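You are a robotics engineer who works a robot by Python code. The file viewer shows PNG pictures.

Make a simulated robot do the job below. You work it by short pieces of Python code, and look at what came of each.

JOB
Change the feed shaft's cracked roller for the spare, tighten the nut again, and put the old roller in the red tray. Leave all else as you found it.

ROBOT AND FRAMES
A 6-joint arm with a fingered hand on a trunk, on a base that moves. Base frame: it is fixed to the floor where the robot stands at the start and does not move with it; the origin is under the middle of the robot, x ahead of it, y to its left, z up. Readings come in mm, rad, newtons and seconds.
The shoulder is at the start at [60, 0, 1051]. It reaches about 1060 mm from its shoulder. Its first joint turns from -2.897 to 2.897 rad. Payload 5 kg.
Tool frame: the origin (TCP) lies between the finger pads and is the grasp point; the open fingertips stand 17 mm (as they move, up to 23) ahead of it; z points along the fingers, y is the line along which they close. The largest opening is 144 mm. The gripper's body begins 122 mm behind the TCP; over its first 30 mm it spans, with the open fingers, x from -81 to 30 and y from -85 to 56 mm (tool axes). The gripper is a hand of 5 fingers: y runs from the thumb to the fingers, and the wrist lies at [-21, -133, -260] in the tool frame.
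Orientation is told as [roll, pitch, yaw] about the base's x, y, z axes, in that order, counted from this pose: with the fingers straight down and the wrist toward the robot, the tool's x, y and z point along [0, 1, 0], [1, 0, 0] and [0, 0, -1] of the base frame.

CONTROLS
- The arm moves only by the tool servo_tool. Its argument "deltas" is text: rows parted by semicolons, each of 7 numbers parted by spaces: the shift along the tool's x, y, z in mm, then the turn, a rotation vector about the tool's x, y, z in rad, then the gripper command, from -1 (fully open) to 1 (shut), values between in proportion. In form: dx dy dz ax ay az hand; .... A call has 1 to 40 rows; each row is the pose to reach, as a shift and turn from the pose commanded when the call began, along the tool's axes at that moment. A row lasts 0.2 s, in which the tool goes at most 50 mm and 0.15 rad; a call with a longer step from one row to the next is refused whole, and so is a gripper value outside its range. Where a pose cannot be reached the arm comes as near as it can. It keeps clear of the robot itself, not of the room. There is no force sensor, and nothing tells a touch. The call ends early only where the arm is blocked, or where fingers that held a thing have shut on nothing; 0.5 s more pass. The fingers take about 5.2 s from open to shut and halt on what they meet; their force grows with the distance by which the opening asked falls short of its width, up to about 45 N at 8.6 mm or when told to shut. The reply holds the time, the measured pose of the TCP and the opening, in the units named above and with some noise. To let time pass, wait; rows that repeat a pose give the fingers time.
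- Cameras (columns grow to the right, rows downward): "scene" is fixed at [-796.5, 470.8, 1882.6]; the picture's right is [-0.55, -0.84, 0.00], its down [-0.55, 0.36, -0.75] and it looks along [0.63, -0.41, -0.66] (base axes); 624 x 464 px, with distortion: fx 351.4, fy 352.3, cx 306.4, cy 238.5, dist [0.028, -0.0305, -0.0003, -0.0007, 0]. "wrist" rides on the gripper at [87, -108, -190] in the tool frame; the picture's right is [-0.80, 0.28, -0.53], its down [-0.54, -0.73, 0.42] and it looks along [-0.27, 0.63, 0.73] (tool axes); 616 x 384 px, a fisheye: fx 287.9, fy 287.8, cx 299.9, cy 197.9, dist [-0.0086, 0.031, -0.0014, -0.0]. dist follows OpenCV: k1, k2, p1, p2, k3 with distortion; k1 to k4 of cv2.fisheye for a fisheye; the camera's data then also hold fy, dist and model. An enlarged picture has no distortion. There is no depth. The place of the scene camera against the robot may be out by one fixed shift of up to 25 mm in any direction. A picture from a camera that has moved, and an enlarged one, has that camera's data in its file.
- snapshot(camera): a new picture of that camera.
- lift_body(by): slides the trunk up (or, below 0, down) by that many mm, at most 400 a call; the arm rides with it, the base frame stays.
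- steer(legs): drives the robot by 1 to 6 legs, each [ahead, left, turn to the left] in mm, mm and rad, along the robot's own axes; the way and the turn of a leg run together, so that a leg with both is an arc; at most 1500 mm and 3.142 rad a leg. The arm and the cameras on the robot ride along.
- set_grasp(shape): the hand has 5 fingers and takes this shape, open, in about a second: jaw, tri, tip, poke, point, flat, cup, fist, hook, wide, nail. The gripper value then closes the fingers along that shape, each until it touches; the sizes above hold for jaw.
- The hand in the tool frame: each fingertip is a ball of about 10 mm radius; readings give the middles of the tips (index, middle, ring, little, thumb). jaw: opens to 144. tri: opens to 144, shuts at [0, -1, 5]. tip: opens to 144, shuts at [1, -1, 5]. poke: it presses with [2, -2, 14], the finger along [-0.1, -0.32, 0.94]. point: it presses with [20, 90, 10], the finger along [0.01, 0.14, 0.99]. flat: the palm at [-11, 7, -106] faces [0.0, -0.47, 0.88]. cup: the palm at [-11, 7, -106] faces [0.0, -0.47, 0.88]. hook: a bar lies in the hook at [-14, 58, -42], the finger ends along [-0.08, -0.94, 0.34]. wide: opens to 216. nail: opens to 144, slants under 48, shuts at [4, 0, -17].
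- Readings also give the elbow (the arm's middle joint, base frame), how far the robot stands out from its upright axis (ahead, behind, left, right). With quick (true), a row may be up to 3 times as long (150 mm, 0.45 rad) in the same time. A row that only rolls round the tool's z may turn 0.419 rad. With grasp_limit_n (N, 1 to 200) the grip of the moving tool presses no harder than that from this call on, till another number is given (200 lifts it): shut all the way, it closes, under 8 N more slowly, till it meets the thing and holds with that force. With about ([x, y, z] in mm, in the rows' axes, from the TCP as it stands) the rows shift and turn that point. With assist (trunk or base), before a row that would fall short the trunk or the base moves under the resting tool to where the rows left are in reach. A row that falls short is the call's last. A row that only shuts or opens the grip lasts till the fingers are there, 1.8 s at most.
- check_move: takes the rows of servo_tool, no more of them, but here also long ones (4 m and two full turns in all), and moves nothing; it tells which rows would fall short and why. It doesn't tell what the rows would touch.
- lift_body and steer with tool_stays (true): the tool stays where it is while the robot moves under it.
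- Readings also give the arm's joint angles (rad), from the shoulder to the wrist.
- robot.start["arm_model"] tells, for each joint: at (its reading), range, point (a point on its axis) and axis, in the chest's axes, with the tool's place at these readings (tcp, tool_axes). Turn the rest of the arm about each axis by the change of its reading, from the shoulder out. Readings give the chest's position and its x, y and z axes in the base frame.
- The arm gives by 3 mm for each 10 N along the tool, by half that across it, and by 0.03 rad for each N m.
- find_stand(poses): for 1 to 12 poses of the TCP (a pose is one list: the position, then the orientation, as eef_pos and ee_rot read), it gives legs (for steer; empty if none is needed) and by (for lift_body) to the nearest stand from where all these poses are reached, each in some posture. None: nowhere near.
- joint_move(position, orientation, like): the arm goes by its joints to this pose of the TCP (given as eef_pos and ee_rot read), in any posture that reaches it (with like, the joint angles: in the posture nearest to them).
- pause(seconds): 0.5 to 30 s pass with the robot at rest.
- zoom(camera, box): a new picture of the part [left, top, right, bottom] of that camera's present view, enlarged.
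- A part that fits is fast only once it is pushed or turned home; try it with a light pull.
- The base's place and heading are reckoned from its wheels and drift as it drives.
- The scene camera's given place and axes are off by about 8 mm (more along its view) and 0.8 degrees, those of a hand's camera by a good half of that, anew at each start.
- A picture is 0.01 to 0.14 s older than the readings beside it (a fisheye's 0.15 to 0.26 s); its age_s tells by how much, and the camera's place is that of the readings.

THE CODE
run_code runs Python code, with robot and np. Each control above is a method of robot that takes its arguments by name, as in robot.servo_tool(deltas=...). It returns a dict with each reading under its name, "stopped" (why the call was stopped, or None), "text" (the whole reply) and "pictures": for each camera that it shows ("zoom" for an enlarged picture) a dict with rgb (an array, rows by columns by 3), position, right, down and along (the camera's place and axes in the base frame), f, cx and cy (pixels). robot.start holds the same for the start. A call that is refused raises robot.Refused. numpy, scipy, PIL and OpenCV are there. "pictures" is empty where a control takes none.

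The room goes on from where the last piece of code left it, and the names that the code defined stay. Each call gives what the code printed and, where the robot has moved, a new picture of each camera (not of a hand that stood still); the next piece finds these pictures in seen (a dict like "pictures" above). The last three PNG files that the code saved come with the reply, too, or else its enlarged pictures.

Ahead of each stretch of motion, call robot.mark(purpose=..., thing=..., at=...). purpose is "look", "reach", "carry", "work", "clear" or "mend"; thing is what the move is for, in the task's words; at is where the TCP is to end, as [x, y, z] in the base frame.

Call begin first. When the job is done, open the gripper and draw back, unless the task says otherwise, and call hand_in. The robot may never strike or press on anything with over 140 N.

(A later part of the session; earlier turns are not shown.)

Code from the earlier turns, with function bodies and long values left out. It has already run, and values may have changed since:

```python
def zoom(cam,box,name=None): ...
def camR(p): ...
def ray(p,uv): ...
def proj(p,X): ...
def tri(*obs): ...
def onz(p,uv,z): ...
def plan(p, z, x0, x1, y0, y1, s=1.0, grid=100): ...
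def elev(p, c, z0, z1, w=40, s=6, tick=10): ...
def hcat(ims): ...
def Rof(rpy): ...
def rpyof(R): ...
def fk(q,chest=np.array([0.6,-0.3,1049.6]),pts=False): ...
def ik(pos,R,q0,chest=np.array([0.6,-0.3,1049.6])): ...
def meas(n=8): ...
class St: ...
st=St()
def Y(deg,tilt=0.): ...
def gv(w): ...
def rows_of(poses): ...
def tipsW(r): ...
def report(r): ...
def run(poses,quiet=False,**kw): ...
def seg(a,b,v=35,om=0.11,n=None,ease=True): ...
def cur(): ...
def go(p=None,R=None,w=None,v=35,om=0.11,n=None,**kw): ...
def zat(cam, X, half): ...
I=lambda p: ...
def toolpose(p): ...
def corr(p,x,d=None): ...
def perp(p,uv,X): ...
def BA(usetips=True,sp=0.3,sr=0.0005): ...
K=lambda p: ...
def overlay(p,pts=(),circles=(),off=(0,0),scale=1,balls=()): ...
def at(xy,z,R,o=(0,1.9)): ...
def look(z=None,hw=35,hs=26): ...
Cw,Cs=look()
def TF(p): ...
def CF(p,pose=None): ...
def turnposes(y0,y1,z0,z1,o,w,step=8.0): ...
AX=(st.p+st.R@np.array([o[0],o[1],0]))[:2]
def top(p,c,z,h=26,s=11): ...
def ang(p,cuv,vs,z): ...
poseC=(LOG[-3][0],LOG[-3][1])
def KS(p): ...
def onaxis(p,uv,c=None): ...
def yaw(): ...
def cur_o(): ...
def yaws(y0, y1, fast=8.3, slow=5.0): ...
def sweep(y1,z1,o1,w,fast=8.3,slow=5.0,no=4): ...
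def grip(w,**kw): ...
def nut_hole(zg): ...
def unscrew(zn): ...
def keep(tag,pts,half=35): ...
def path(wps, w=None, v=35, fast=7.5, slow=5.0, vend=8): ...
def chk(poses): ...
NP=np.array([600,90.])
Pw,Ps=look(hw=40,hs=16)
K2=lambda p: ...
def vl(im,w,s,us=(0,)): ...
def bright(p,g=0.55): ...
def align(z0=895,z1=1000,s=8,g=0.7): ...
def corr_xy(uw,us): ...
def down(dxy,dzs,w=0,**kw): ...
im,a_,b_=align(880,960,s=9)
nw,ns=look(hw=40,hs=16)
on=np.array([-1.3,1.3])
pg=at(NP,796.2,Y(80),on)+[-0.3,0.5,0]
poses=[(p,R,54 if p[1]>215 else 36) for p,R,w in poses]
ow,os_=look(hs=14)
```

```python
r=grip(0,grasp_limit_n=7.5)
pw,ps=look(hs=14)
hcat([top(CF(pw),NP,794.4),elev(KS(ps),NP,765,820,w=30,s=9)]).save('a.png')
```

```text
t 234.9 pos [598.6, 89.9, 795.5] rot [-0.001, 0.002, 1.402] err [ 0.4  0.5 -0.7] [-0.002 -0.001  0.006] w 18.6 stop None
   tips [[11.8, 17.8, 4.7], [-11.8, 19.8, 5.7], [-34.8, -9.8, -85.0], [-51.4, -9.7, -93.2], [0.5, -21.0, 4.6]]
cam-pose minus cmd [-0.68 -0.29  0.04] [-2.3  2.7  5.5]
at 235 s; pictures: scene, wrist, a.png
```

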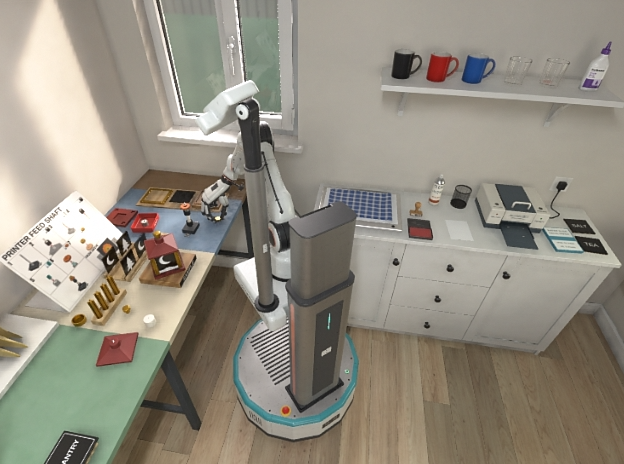

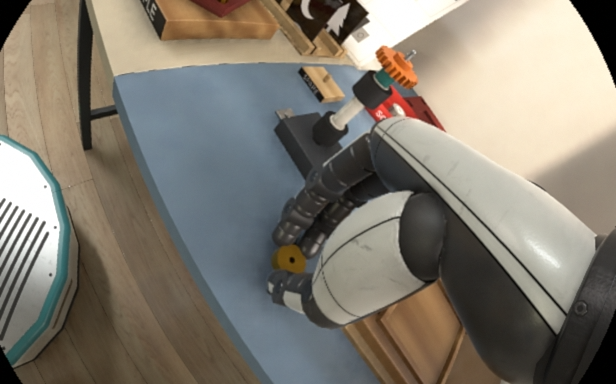

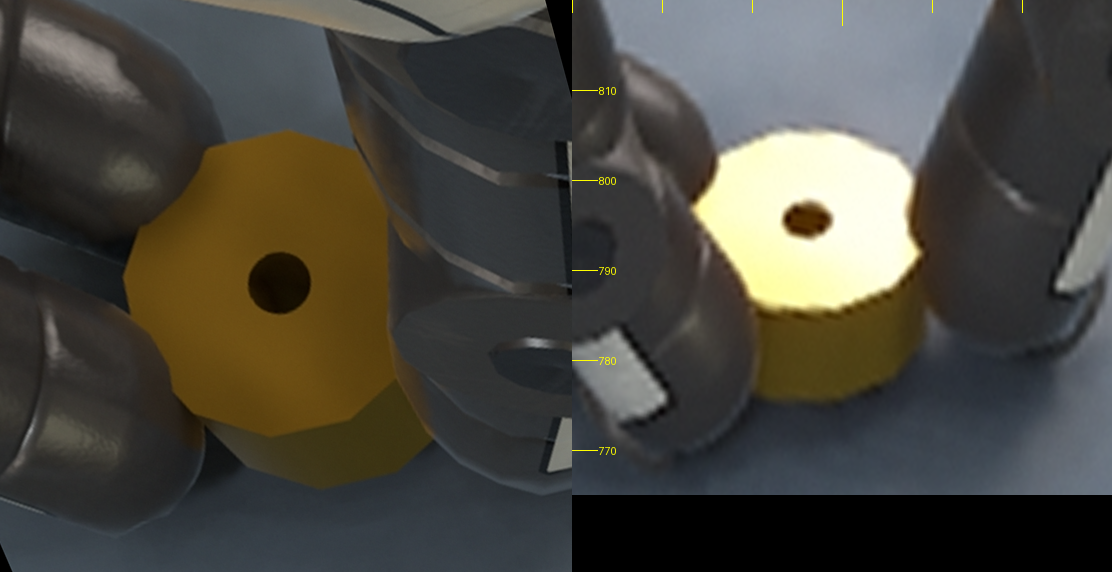

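```python
on=np.array([-1.7,1.5]); pe=at(AX,960,Y(105),on)
robot.mark(purpose="carry",thing="nut",at=list(at(AX,948.5,Y(105),on)))
poses=path([(st.p+[0,0,85],80),([601,130,964],92),([pe[0],pe[1]-12,978],104),(pe+[0,0,10],105)],vend=3)+[(pe+[0,0,z],Y(105),0) for z in (7,4,1.5,0)]
chk(poses); r=run(poses,grasp_limit_n=10)
im,a_,b_=align(880,985,s=9); im.save('a.png')
```

```text
t 238.7 pos [601.2, 227.2, 959.6] rot [-0.002, 0.002, 1.834] err [-0.1  1.5 -0.4] [-0.001 -0.002  0.001] w 17.9 stop None
   tips [[11.8, 17.8, 4.7], [-13.2, 19.6, 5.8], [-36.2, -5.6, -92.9], [-53.9, -8.0, -99.7], [1.3, -21.0, 3.5]]
at 239 s; pictures: scene, wrist, a.png
```

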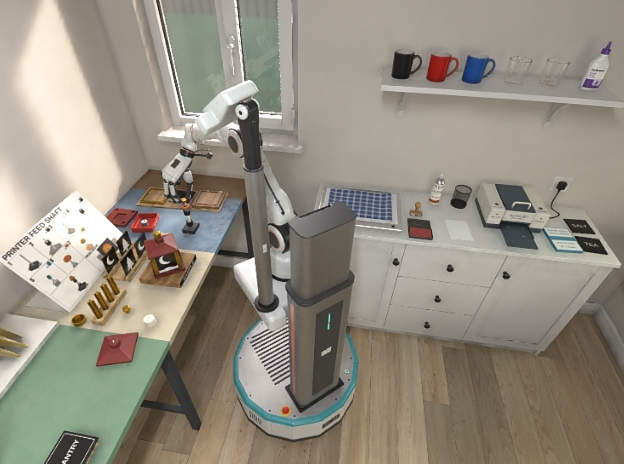

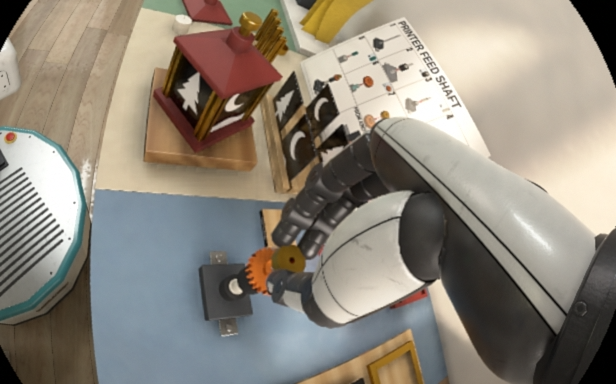

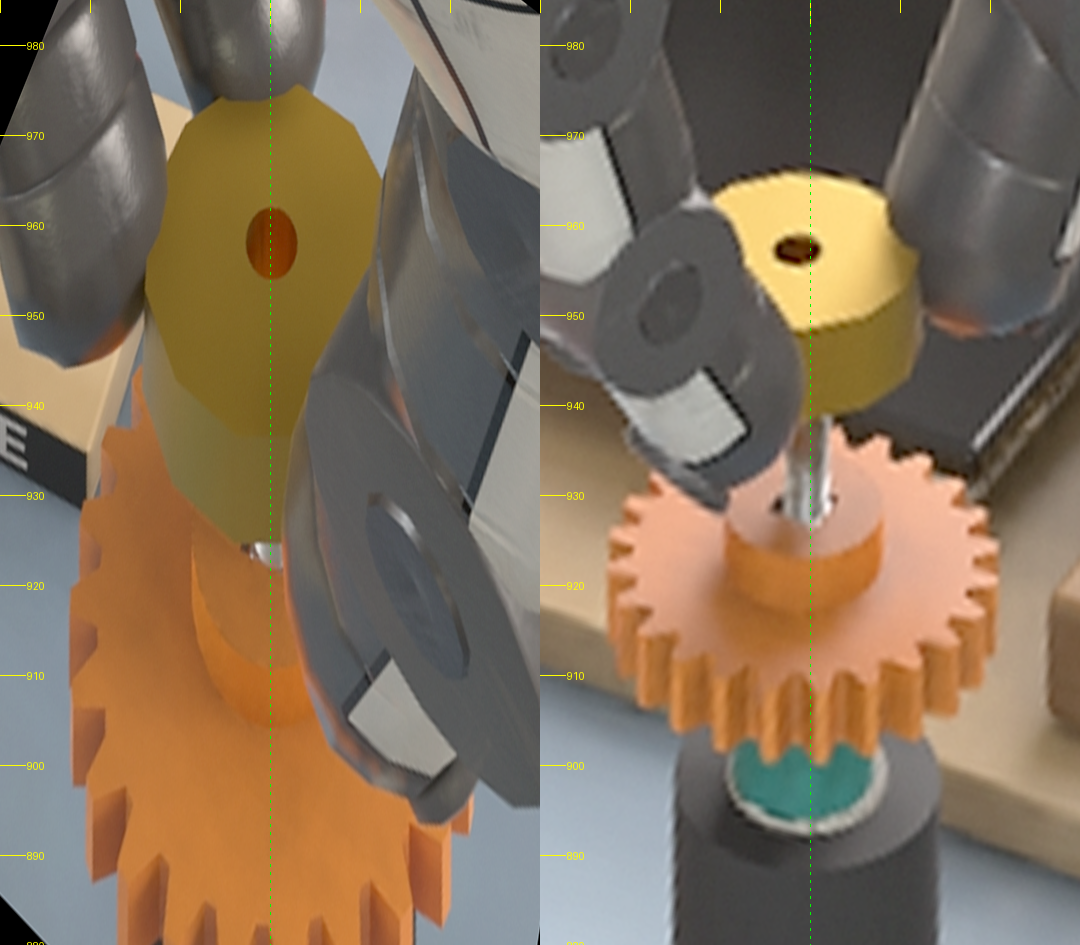

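```python
r=down(0.75*corr_xy(0.3,1.4),[0.5,1.2,1.8])
im,a_,b_=align(900,985,s=10); im.save('a.png')
```

```text
t 239.5 pos [601.2, 225.8, 959.0] rot [-0.002, 0.002, 1.834] err [0.1 1.1 0.8] [-0.001 -0.002  0.001] w 17.9 stop None
   tips [[11.8, 17.8, 4.7], [-13.2, 19.6, 5.8], [-36.2, -5.6, -92.9], [-53.9, -8.0, -99.7], [1.3, -21.0, 3.5]]
at 240 s; pictures: scene, wrist, a.png
```

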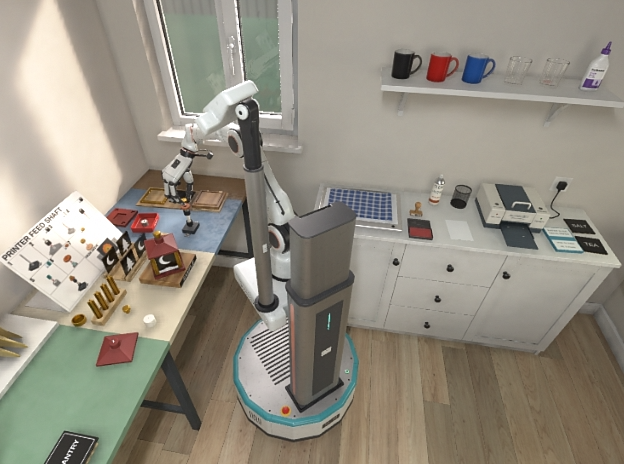

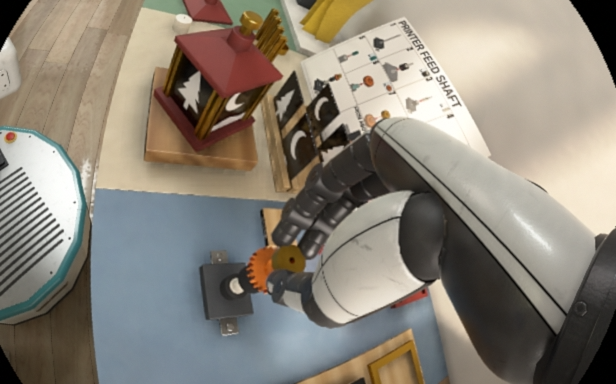

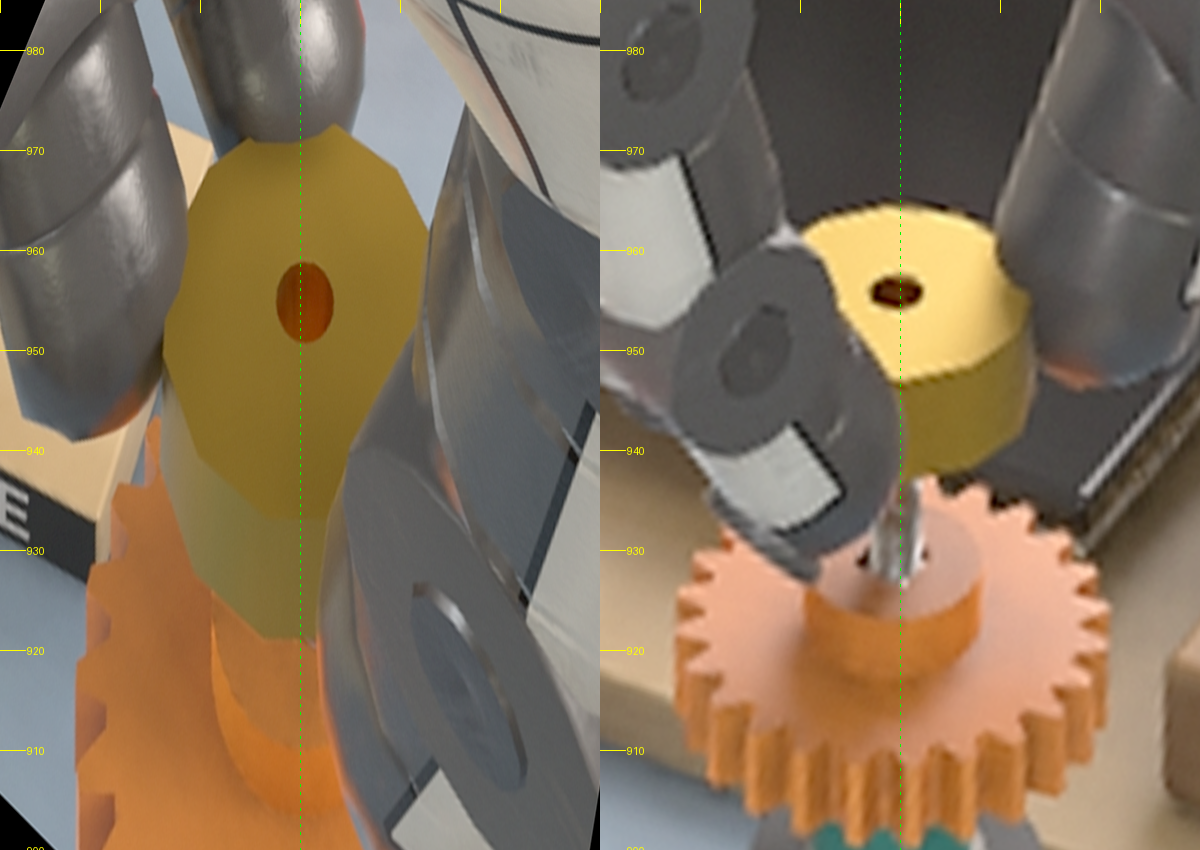

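```python
r=down([-0.1,-0.2],[1,2,3,4.2,5.5,6.8,8,9,9.6])
im,a_,b_=align(900,975,s=10); im.save('a.png'); print(nut_hole(947.3)[:3])
```

```text
t 241.7 pos [601.2, 224.9, 950.2] rot [-0.004, 0.0, 1.834] err [0.2 0.4 1.6] [ 0.001 -0.004  0.001] w 17.8 stop None
   tips [[12.5, 16.7, 6.1], [-13.1, 19.7, 5.6], [-36.2, -5.6, -92.9], [-53.9, -8.0, -99.7], [-1.0, -20.5, 4.0]]
(-0.1, 947.0, 0.99)
at 242 s; pictures: scene, wrist, a.png
```

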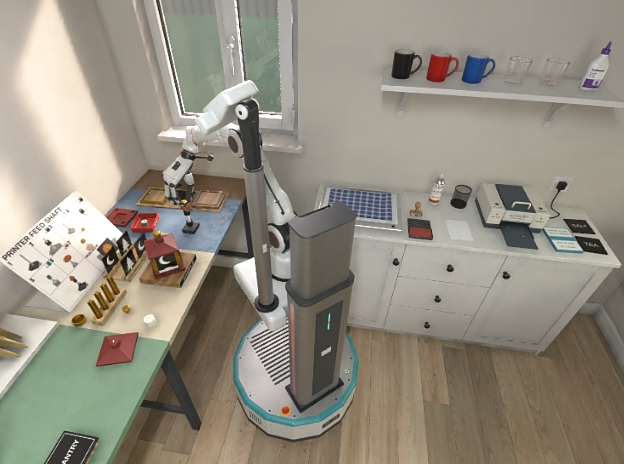

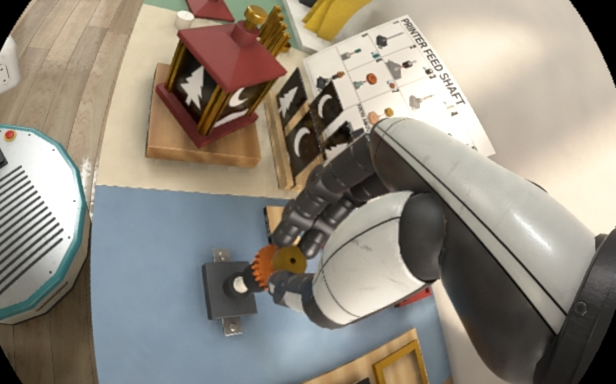

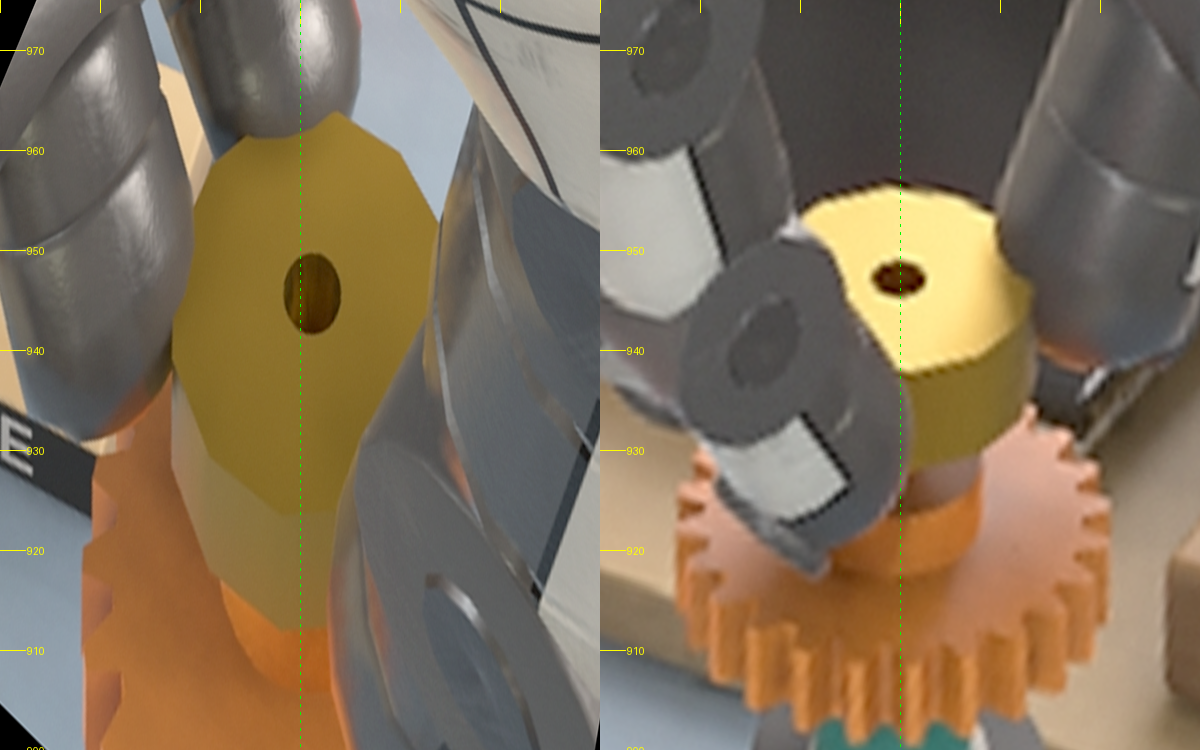

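```python
og=np.array([-1.8,1.5])
robot.mark(purpose="work",thing="nut",at=list(at(AX,948,Y(-75),og)))
r=run(sweep(-75,st.p[2]-0.6,og,0))
u,zn,q_,s_=nut_hole(946.6); print(u,zn,q_); hist2=[947.0,zn]
Kw,Ks=look(hs=16)
hcat([top(CF(Kw),AX,zn),elev(KS(Ks),AX,905,965,w=25,s=9)]).save('b.png')
```

```text
t 247.4 pos [604.4, 229.9, 948.7] rot [-0.001, -0.002, -1.312] err [0.5 0.4 0.7] [-0.002  0.    -0.003] w 18.0 stop None
   tips [[12.3, 18.1, 6.1], [-12.3, 21.4, 5.0], [-36.2, -5.6, -92.9], [-53.9, -8.0, -99.7], [1.8, -19.8, 3.0]]
0.1 946.65 0.94
cam-pose minus cmd [ 0.87  0.88 -0.82] [-0.7 -0.6 -5.1]
at 247 s; pictures: scene, wrist, b.png
```

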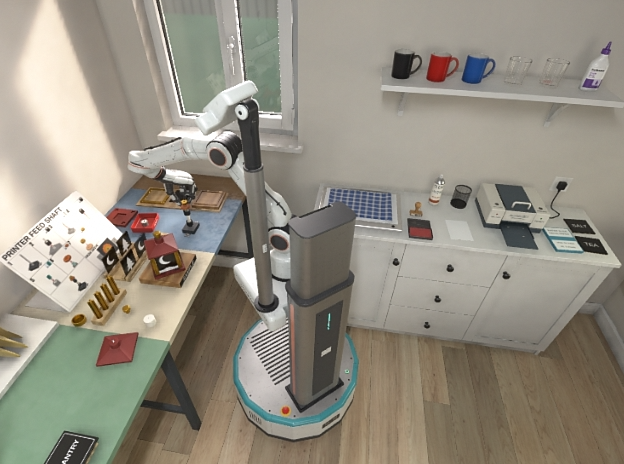

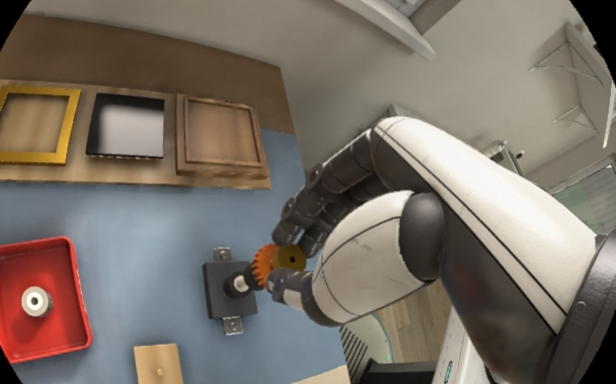

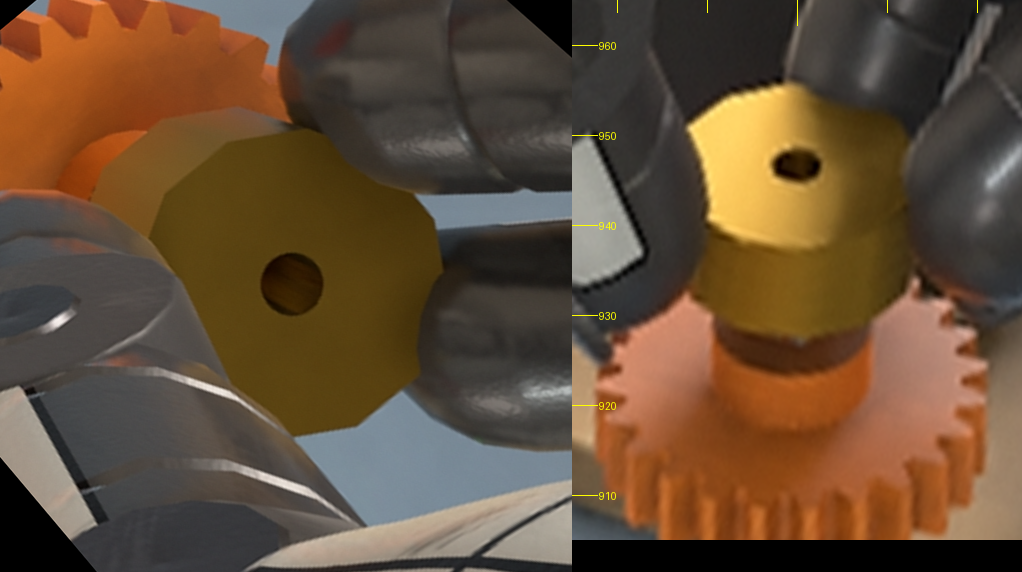

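```python
og=np.array([-1.5,1.5])
def regrip(zn,F=10,dz=1.3,y=105):
    robot.mark(purpose="reach",thing="nut",at=list(at(AX,zn+dz,Y(y),og)))
    grip(38,quiet=True)
    run(sweep(y,zn+dz,og,38,slow=7),quiet=True)
    robot.mark(purpose="work",thing="nut",at=list(at(AX,zn+dz-0.4,Y(-75),og)))
    return grip(0,grasp_limit_n=F,quiet=True)
for i in range(5):
    regrip(zn); r=run(sweep(-75,zn+0.9,og,0))
    u,z2,q_,s_=nut_hole(zn-0.4); print(u,z2,q_); hist2.append(z2); dz=zn-z2; zn=z2
    if dz>0.6 or dz<0.22 or q_<0.6: break
Kw,Ks=look(hs=16)
hcat([top(CF(Kw),AX,zn),elev(KS(Ks),AX,905,965,w=25,s=9)]).save('b.png')
```

```text
t 262.1 pos [604.0, 228.0, 947.7] rot [-0.002, -0.001, -1.309] err [ 0.4 -1.4  0.2] [-0.001  0.002 -0.   ] w 18.5 stop None
   tips [[12.8, 17.0, 5.4], [-12.4, 20.3, 6.3], [-35.8, -5.9, -93.2], [-53.2, -6.7, -99.8], [0.5, -21.1, 4.3]]
0.05 946.25 0.93
t 276.2 pos [603.6, 229.0, 948.4] rot [0.005, 0.0, -1.309] err [-0.  -0.4  1.2] [ 0.001 -0.005 -0.   ] w 19.9 stop None
   tips [[12.2, 15.8, 6.1], [-12.4, 19.6, 5.7], [-36.2, -6.0, -92.7], [-52.6, -7.9, -100.1], [1.4, -20.6, 3.6]]
0.1 945.9 0.9
t 290.3 pos [605.3, 228.9, 947.7] rot [0.004, -0.003, -1.311] err [ 1.7 -0.5  0.9] [-0.002 -0.005 -0.002] w 18.7 stop None
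   tips [[12.2, 17.7, 4.2], [-12.7, 20.4, 6.1], [-34.9, -6.8, -92.5], [-51.7, -7.6, -99.6], [0.4, -20.4, 4.2]]
0.1 945.5 0.89
t 304.4 pos [604.1, 230.0, 946.8] rot [0.002, 0.003, -1.31] err [0.5 0.6 0.4] [ 0.003 -0.001 -0.001] w 19.1 stop None
   tips [[12.8, 16.6, 4.7], [-13.5, 20.4, 5.2], [-35.7, -6.5, -92.9], [-53.3, -6.4, -99.9], [-0.6, -20.2, 4.1]]
0.05 945.1 0.91
t 318.4 pos [604.4, 229.2, 946.6] rot [0.004, -0.001, -1.31] err [ 0.8 -0.2  0.6] [ 0.    -0.004 -0.001] w 17.9 stop None
   tips [[12.8, 17.0, 6.1], [-13.1, 19.5, 5.0], [-35.5, -6.1, -93.6], [-52.3, -7.5, -99.5], [1.0, -20.2, 3.3]]
0.1 944.7 0.89
cam-pose minus cmd [1.02 1.38 0.14] [-0.9 -5.4 -0.8]
at 318 s; pictures: scene, wrist, b.png
```

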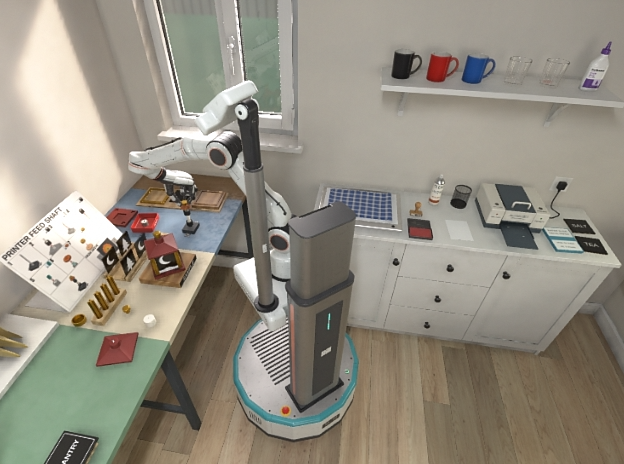

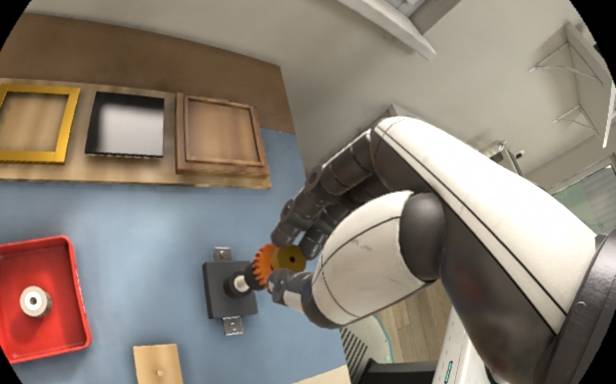

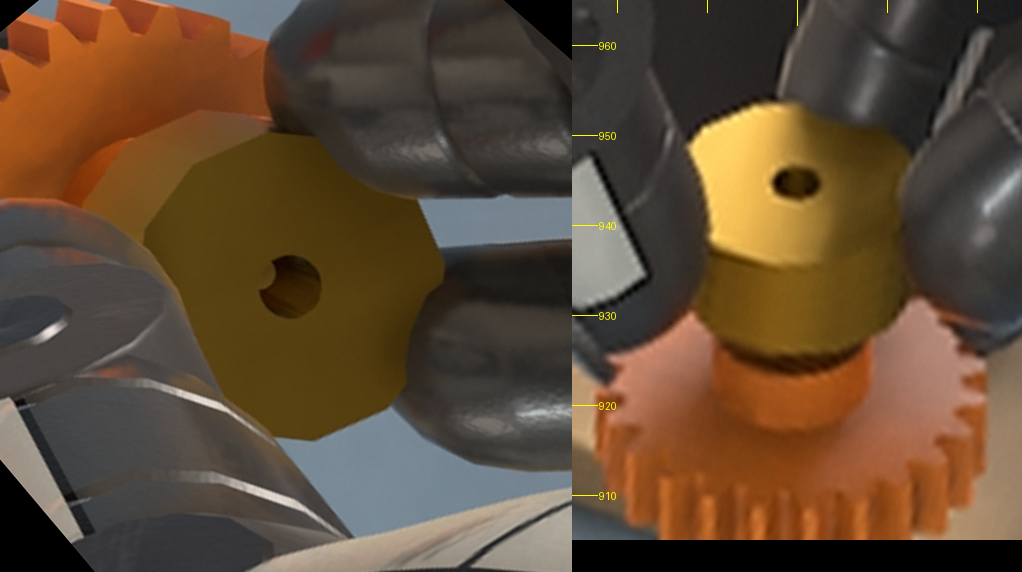

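```python
regrip(zn,y=120); r=run(sweep(-90,zn+0.8,og,0))
u,zn,q_,s_=nut_hole(zn-0.45); print(u,zn,q_)
Kw,Ks=look(hs=16); ta=top(CF(Kw),AX,zn)
r=regrip(zn,F=25,dz=0.8,y=110); report(r)
Kw2,Ks2=look(hs=16)
hcat([ta,top(CF(Kw2),AX,zn)]).save('a.png')
hcat([elev(KS(Cs),AX,910,960,w=20,s=12),elev(KS(Ks),AX,910,960,w=20,s=12)]).save('b.png')
```

```text
t 333.6 pos [605.0, 229.1, 946.5] rot [0.004, -0.001, -1.573] err [0.9 0.  1. ] [-0.001 -0.004 -0.002] w 19.8 stop None
   tips [[12.9, 17.8, 5.5], [-12.7, 20.5, 4.5], [-35.2, -5.7, -93.5], [-51.4, -8.4, -99.8], [2.6, -20.1, 3.7]]
-0.1 944.25 0.98
cam-pose minus cmd [1.62 0.69 0.24] [-1.6 -3.  -2.4]
t 342.5 pos [601.1, 225.0, 945.4] rot [0.006, -0.004, 1.918] err [-0.6 -0.6  0.4] [ 0.002  0.007 -0.002] w 20.0 stop None
   tips [[12.0, 17.1, 5.6], [-13.0, 18.3, 5.1], [-33.9, -10.4, -86.0], [-51.1, -11.4, -95.4], [-0.1, -21.2, 2.4]]
cam-pose minus cmd [ 1.    0.34 -1.9 ] [ 1.2  5.5 -1.1]
at 342 s; pictures: scene, wrist, a.png, b.png
```

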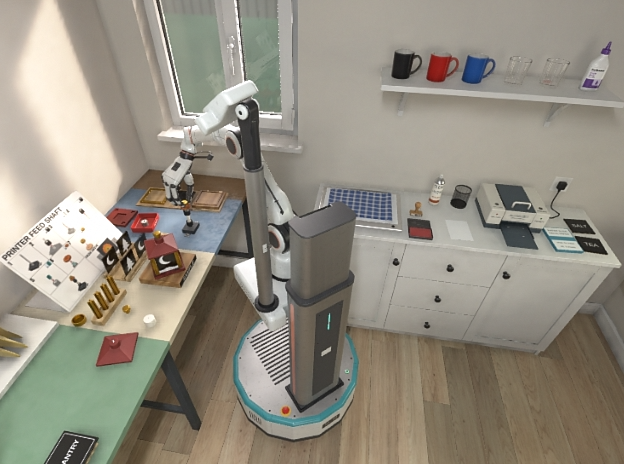

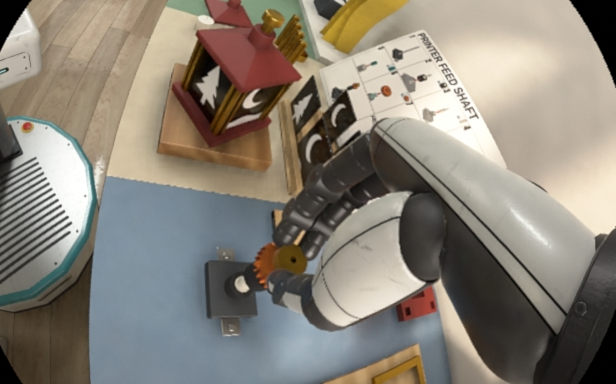

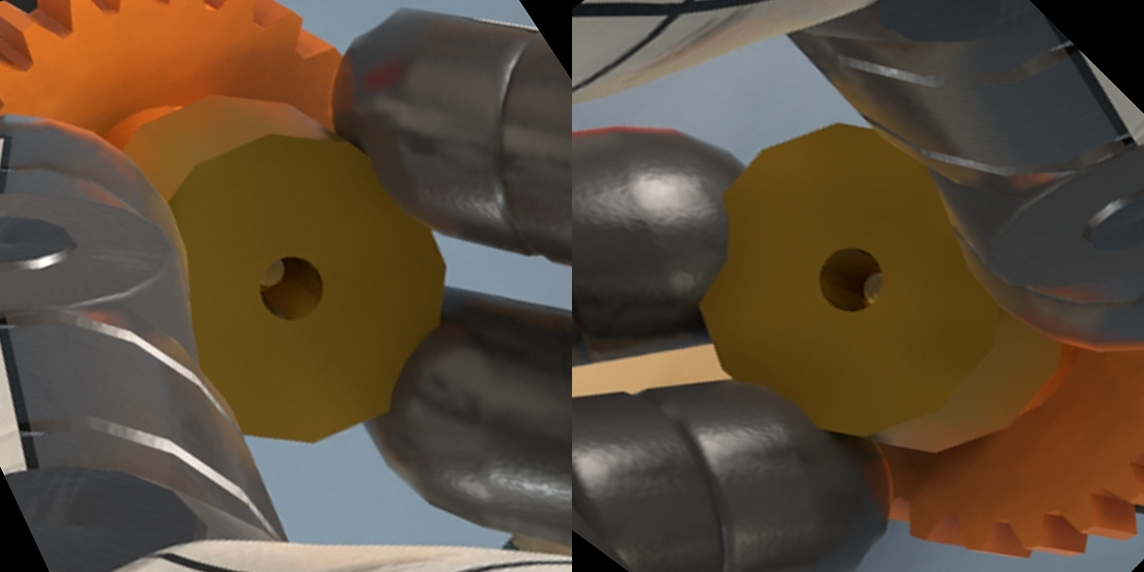

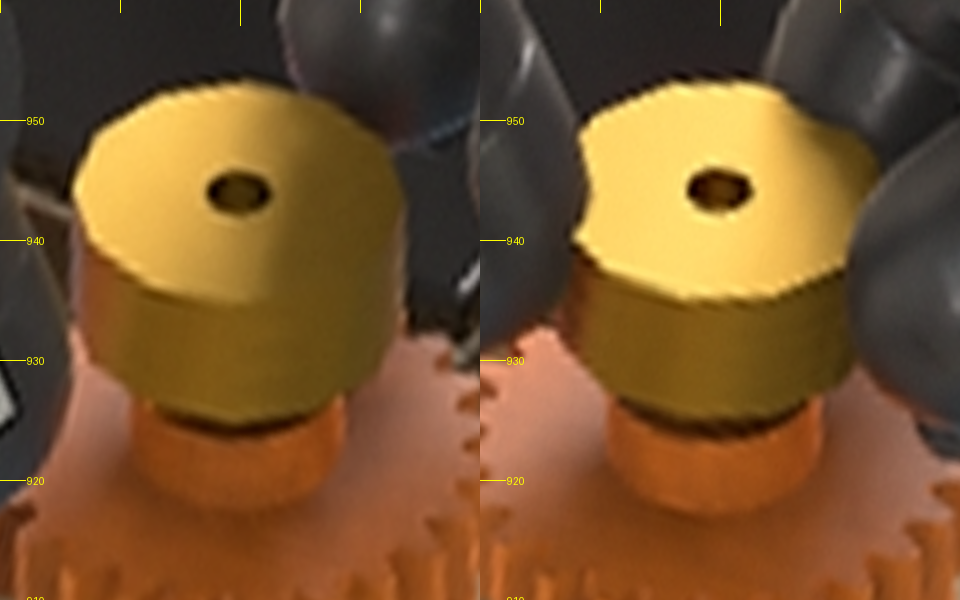

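```python
def tview(p,z=1.0): return top(CF(p,(np.zeros(3),Y(0))),[1.5,-1.5],-z,h=20,s=10)
tv=[tview(Kw2)]
r=run(sweep(10,st.p[2]-0.2,og,0,fast=7,slow=4.5))
Kw,Ks=look(hs=16); tv.append(tview(Kw))
hcat(tv).save('a.png')
```

```text
t 346.2 pos [601.5, 229.2, 944.5] rot [0.005, -0.001, 0.178] err [ 0.7  0.4 -0.3] [ 0.005 -0.     0.003] w 18.4 stop None
   tips [[13.1, 15.2, 4.8], [-12.7, 18.3, 6.0], [-36.2, -5.8, -93.5], [-51.4, -8.0, -100.5], [0.2, -20.8, 3.6]]
cam-pose minus cmd [-0.49  2.14 -1.81] [5.7 3.5 1.4]
at 346 s; pictures: scene, wrist, a.png
```

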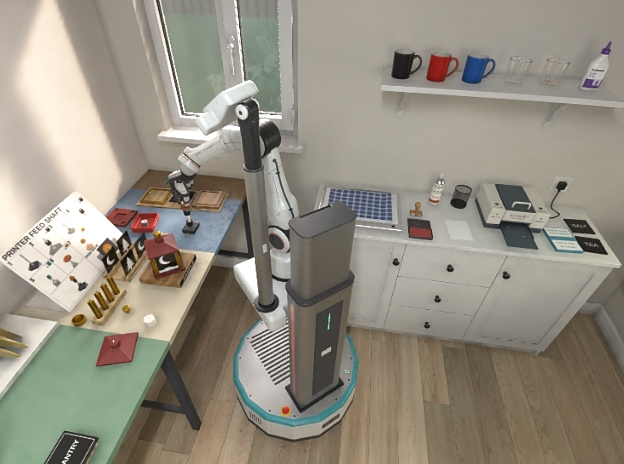

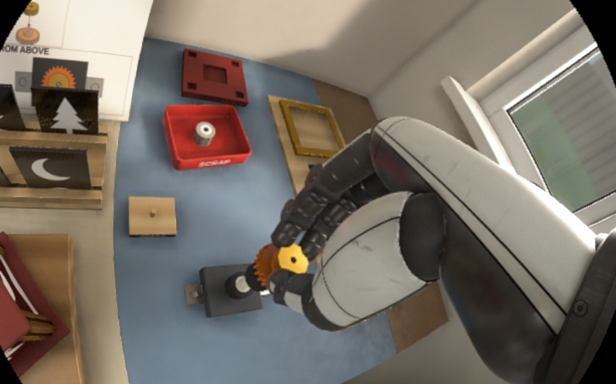

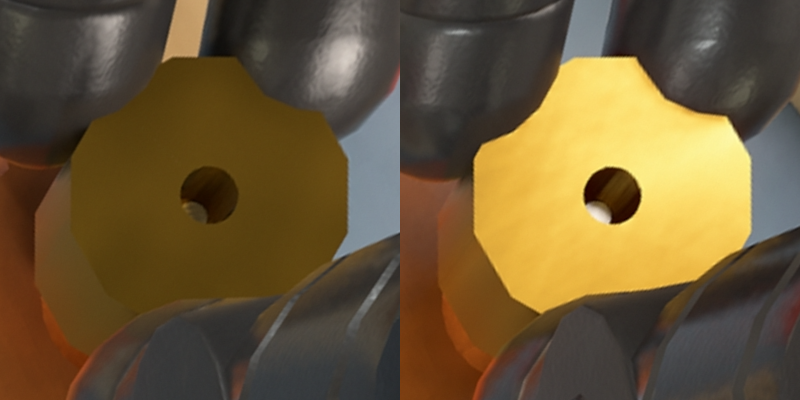

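```python
r=run(sweep(-15,st.p[2],og,0,fast=5,slow=4.5))
Kw,Ks=look(hs=16); tv.append(tview(Kw))
hcat(tv[-3:]).save('a.png')
```

```text
t 347.8 pos [602.0, 228.8, 944.0] rot [0.006, -0.007, -0.263] err [ 0.5 -0.6 -0.8] [ 0.004 -0.008 -0.001] w 18.4 stop None
   tips [[13.4, 16.0, 5.2], [-13.3, 19.1, 6.3], [-36.2, -5.8, -93.5], [-51.4, -8.0, -100.5], [0.2, -20.8, 3.6]]
cam-pose minus cmd [-1.02  2.48 -1.12] [ 5.1 -6.8 -2.3]
at 348 s; pictures: scene, wrist, a.png
```

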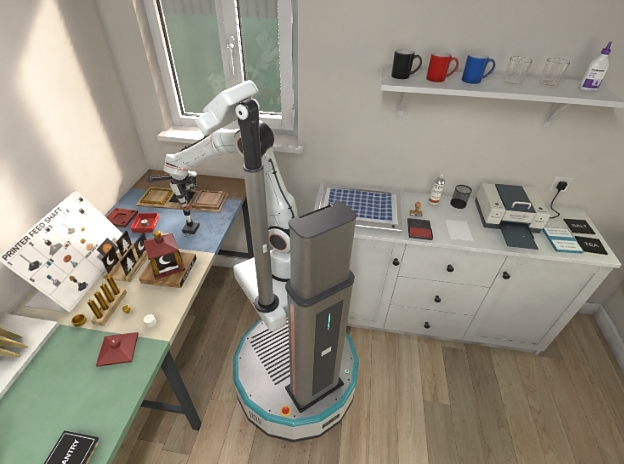

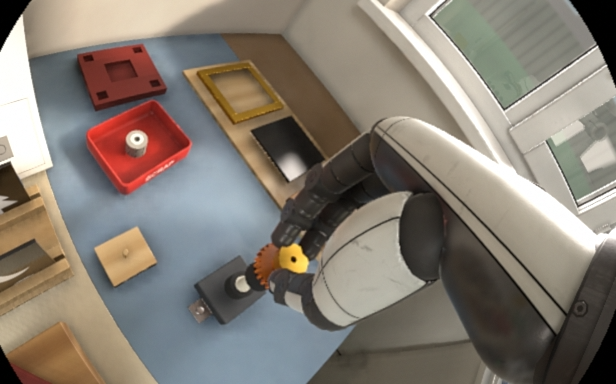

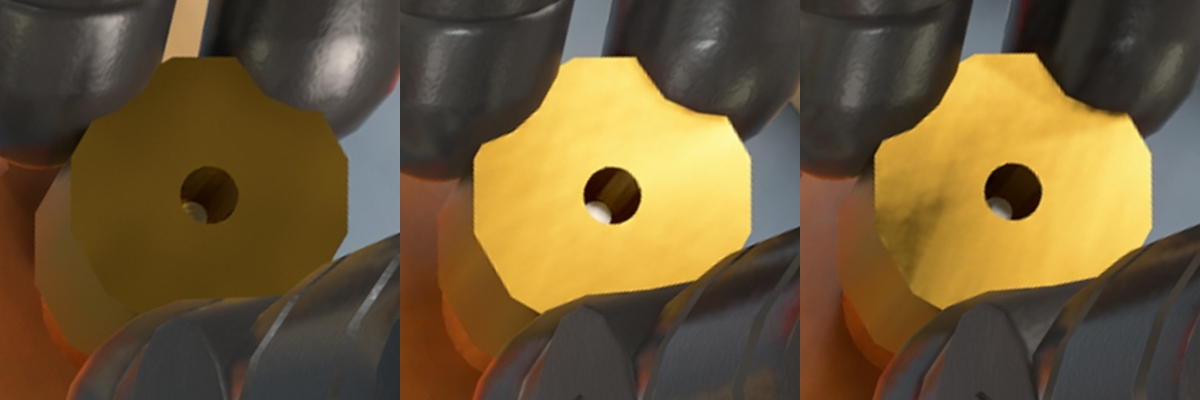

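```python
r=run(sweep(-40,st.p[2],og,0,fast=5,slow=4.5))
Kw,Ks=look(hs=16); tv.append(tview(Kw))
hcat(tv[-3:]).save('a.png')
hcat([elev(KS(Cs),AX,910,960,w=20,s=12),elev(KS(Ks),AX,910,960,w=20,s=12)]).save('b.png')
```

```text
t 349.3 pos [602.7, 230.9, 943.6] rot [0.002, -0.004, -0.692] err [ 0.3  1.2 -1.2] [-0.001 -0.004  0.006] w 17.3 stop None
   tips [[13.4, 16.0, 5.2], [-12.3, 19.1, 6.3], [-36.2, -5.8, -93.5], [-51.4, -8.0, -100.5], [-0.9, -19.7, 3.7]]
cam-pose minus cmd [-0.56  1.59 -1.8 ] [ 2.7 -3.3  5.6]
at 349 s; pictures: scene, wrist, a.png, b.png
```

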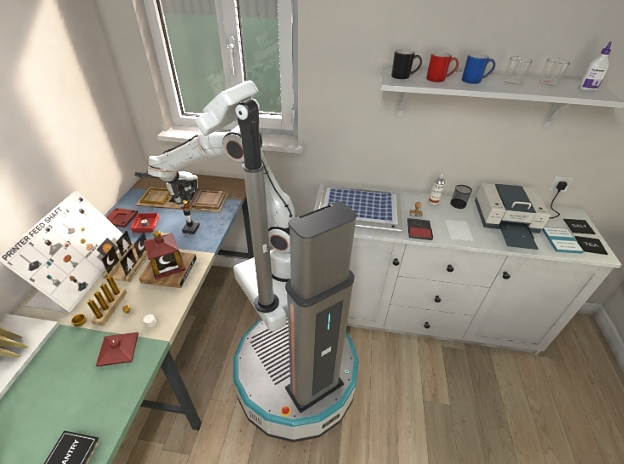

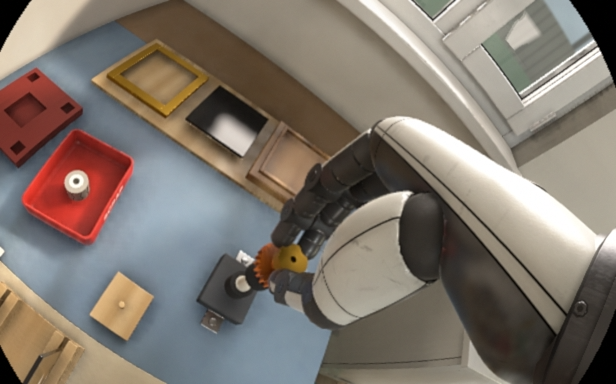

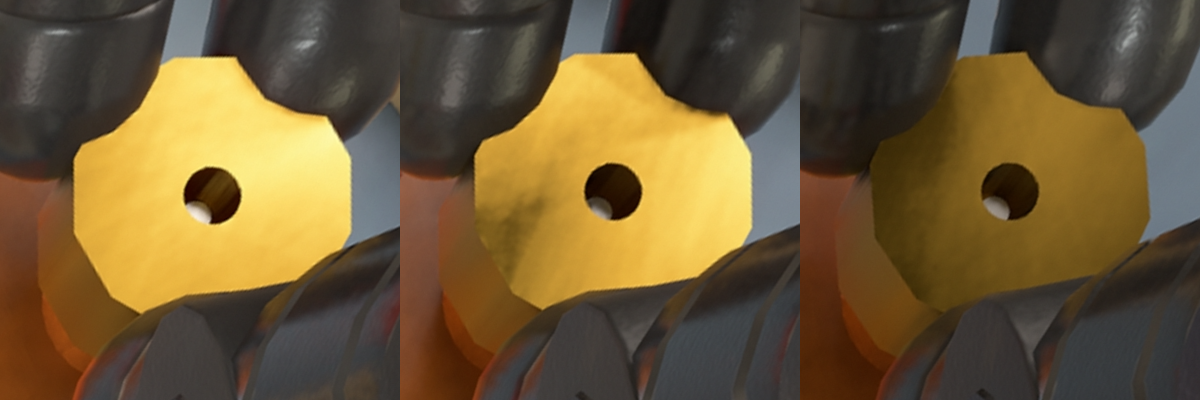

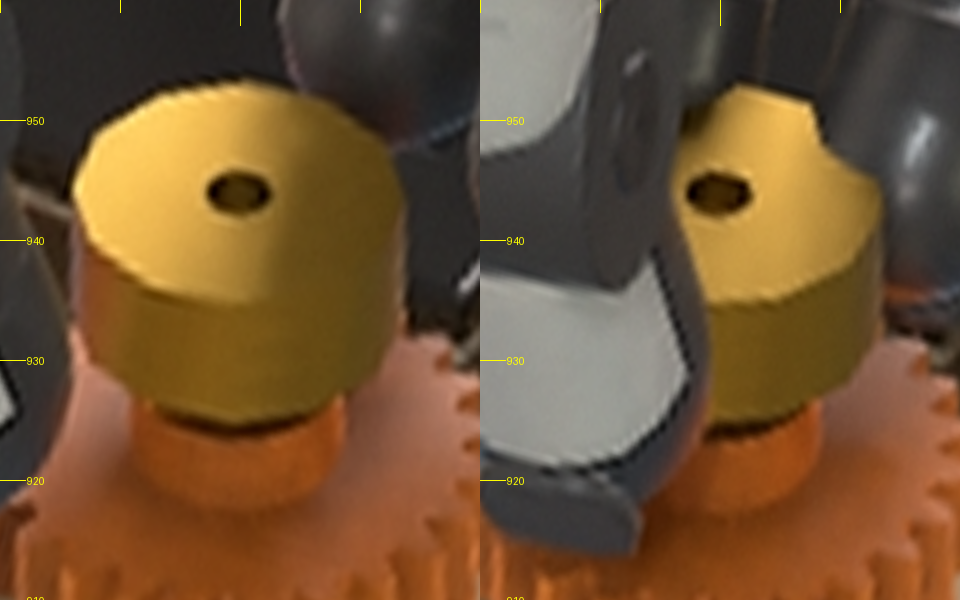

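```python
r=run(sweep(-60,st.p[2]-0.2,og,0,fast=4,slow=4))
Kw,Ks=look(hs=16); tv.append(tview(Kw))
hcat(tv[-3:]).save('a.png')
hcat([top(CF(Cw,poseC),AX,944),top(CF(Kw),AX,944)]).save('b.png')
```

```text
t 350.5 pos [603.7, 230.4, 944.0] rot [0.003, -0.003, -1.035] err [ 0.6  0.8 -0.6] [-0.001 -0.004  0.012] w 17.9 stop None
   tips [[13.4, 16.0, 5.2], [-12.0, 18.7, 6.0], [-36.2, -5.8, -93.5], [-51.4, -8.0, -100.5], [-1.9, -20.3, 3.3]]
cam-pose minus cmd [1.83 1.14 0.26] [-1.4 -5.8  9.3]
at 350 s; pictures: scene, wrist, a.png, b.png
```

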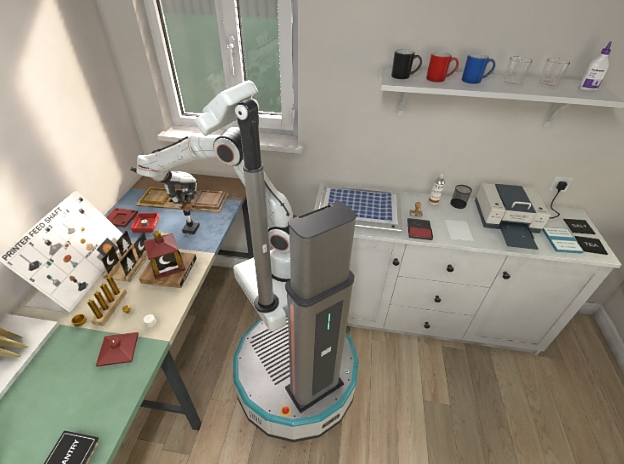

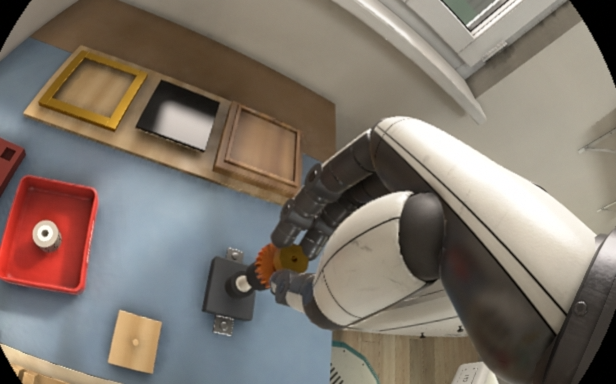

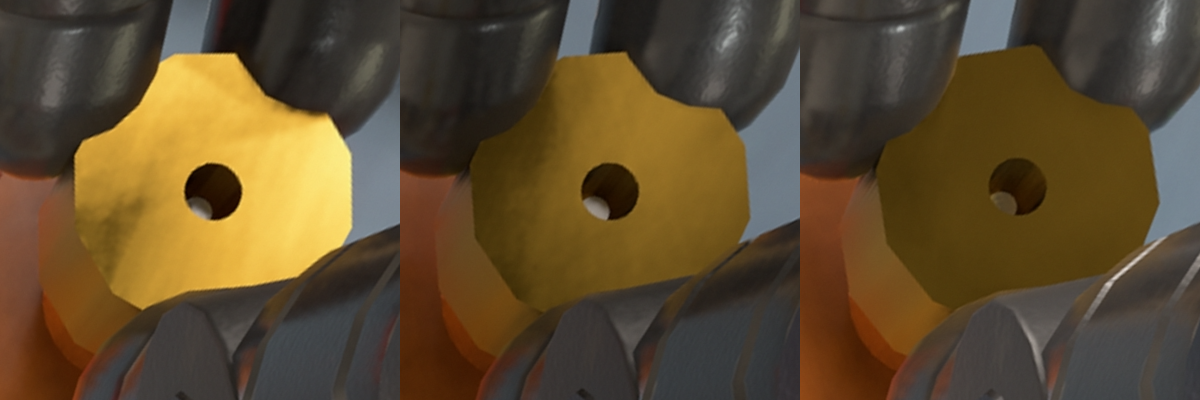

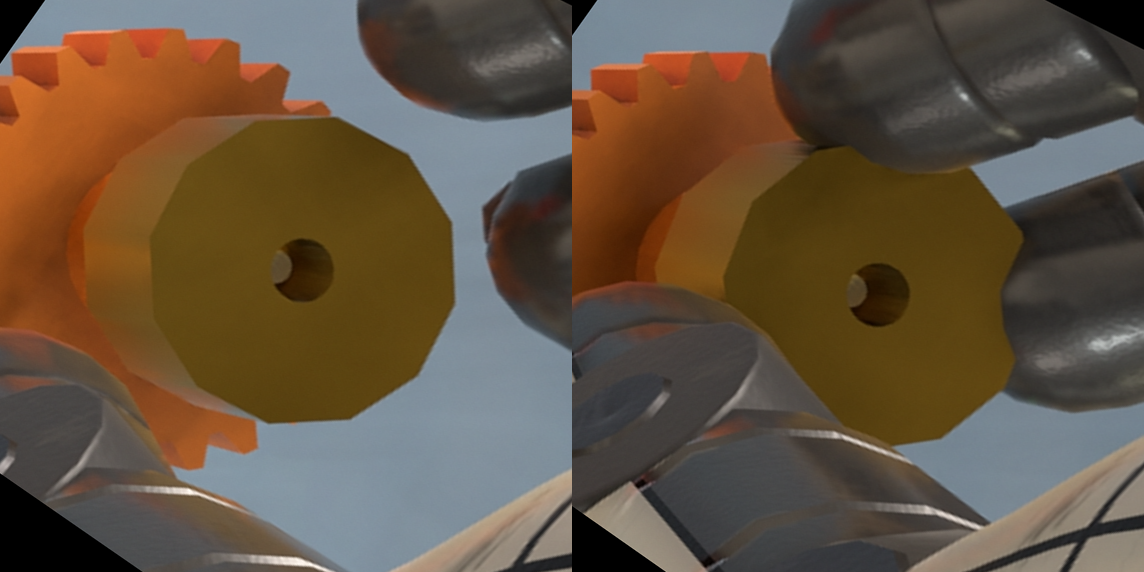

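```python
r=run(sweep(-75,st.p[2],og,0,fast=3.8,slow=3.8))
Kw,Ks=look(hs=16); tv.append(tview(Kw))
hcat(tv[-3:]).save('a.png')
hcat([top(CF(Cw,poseC),AX,944),top(CF(Kw),AX,944)]).save('b.png')
```

```text
t 351.7 pos [608.0, 229.9, 944.0] rot [0.007, -0.002, -1.297] err [ 4.4  0.5 -0.6] [-0.    -0.007  0.012] w 16.4 stop None
   tips [[12.0, 13.8, 5.4], [-13.1, 19.7, 6.5], [-36.2, -5.8, -93.5], [-51.4, -8.0, -100.5], [2.3, -18.5, 2.6]]
cam-pose minus cmd [ 4.49  1.91 -0.24] [ 0.7 -7.9 13.4]
at 352 s; pictures: scene, wrist, a.png, b.png
```

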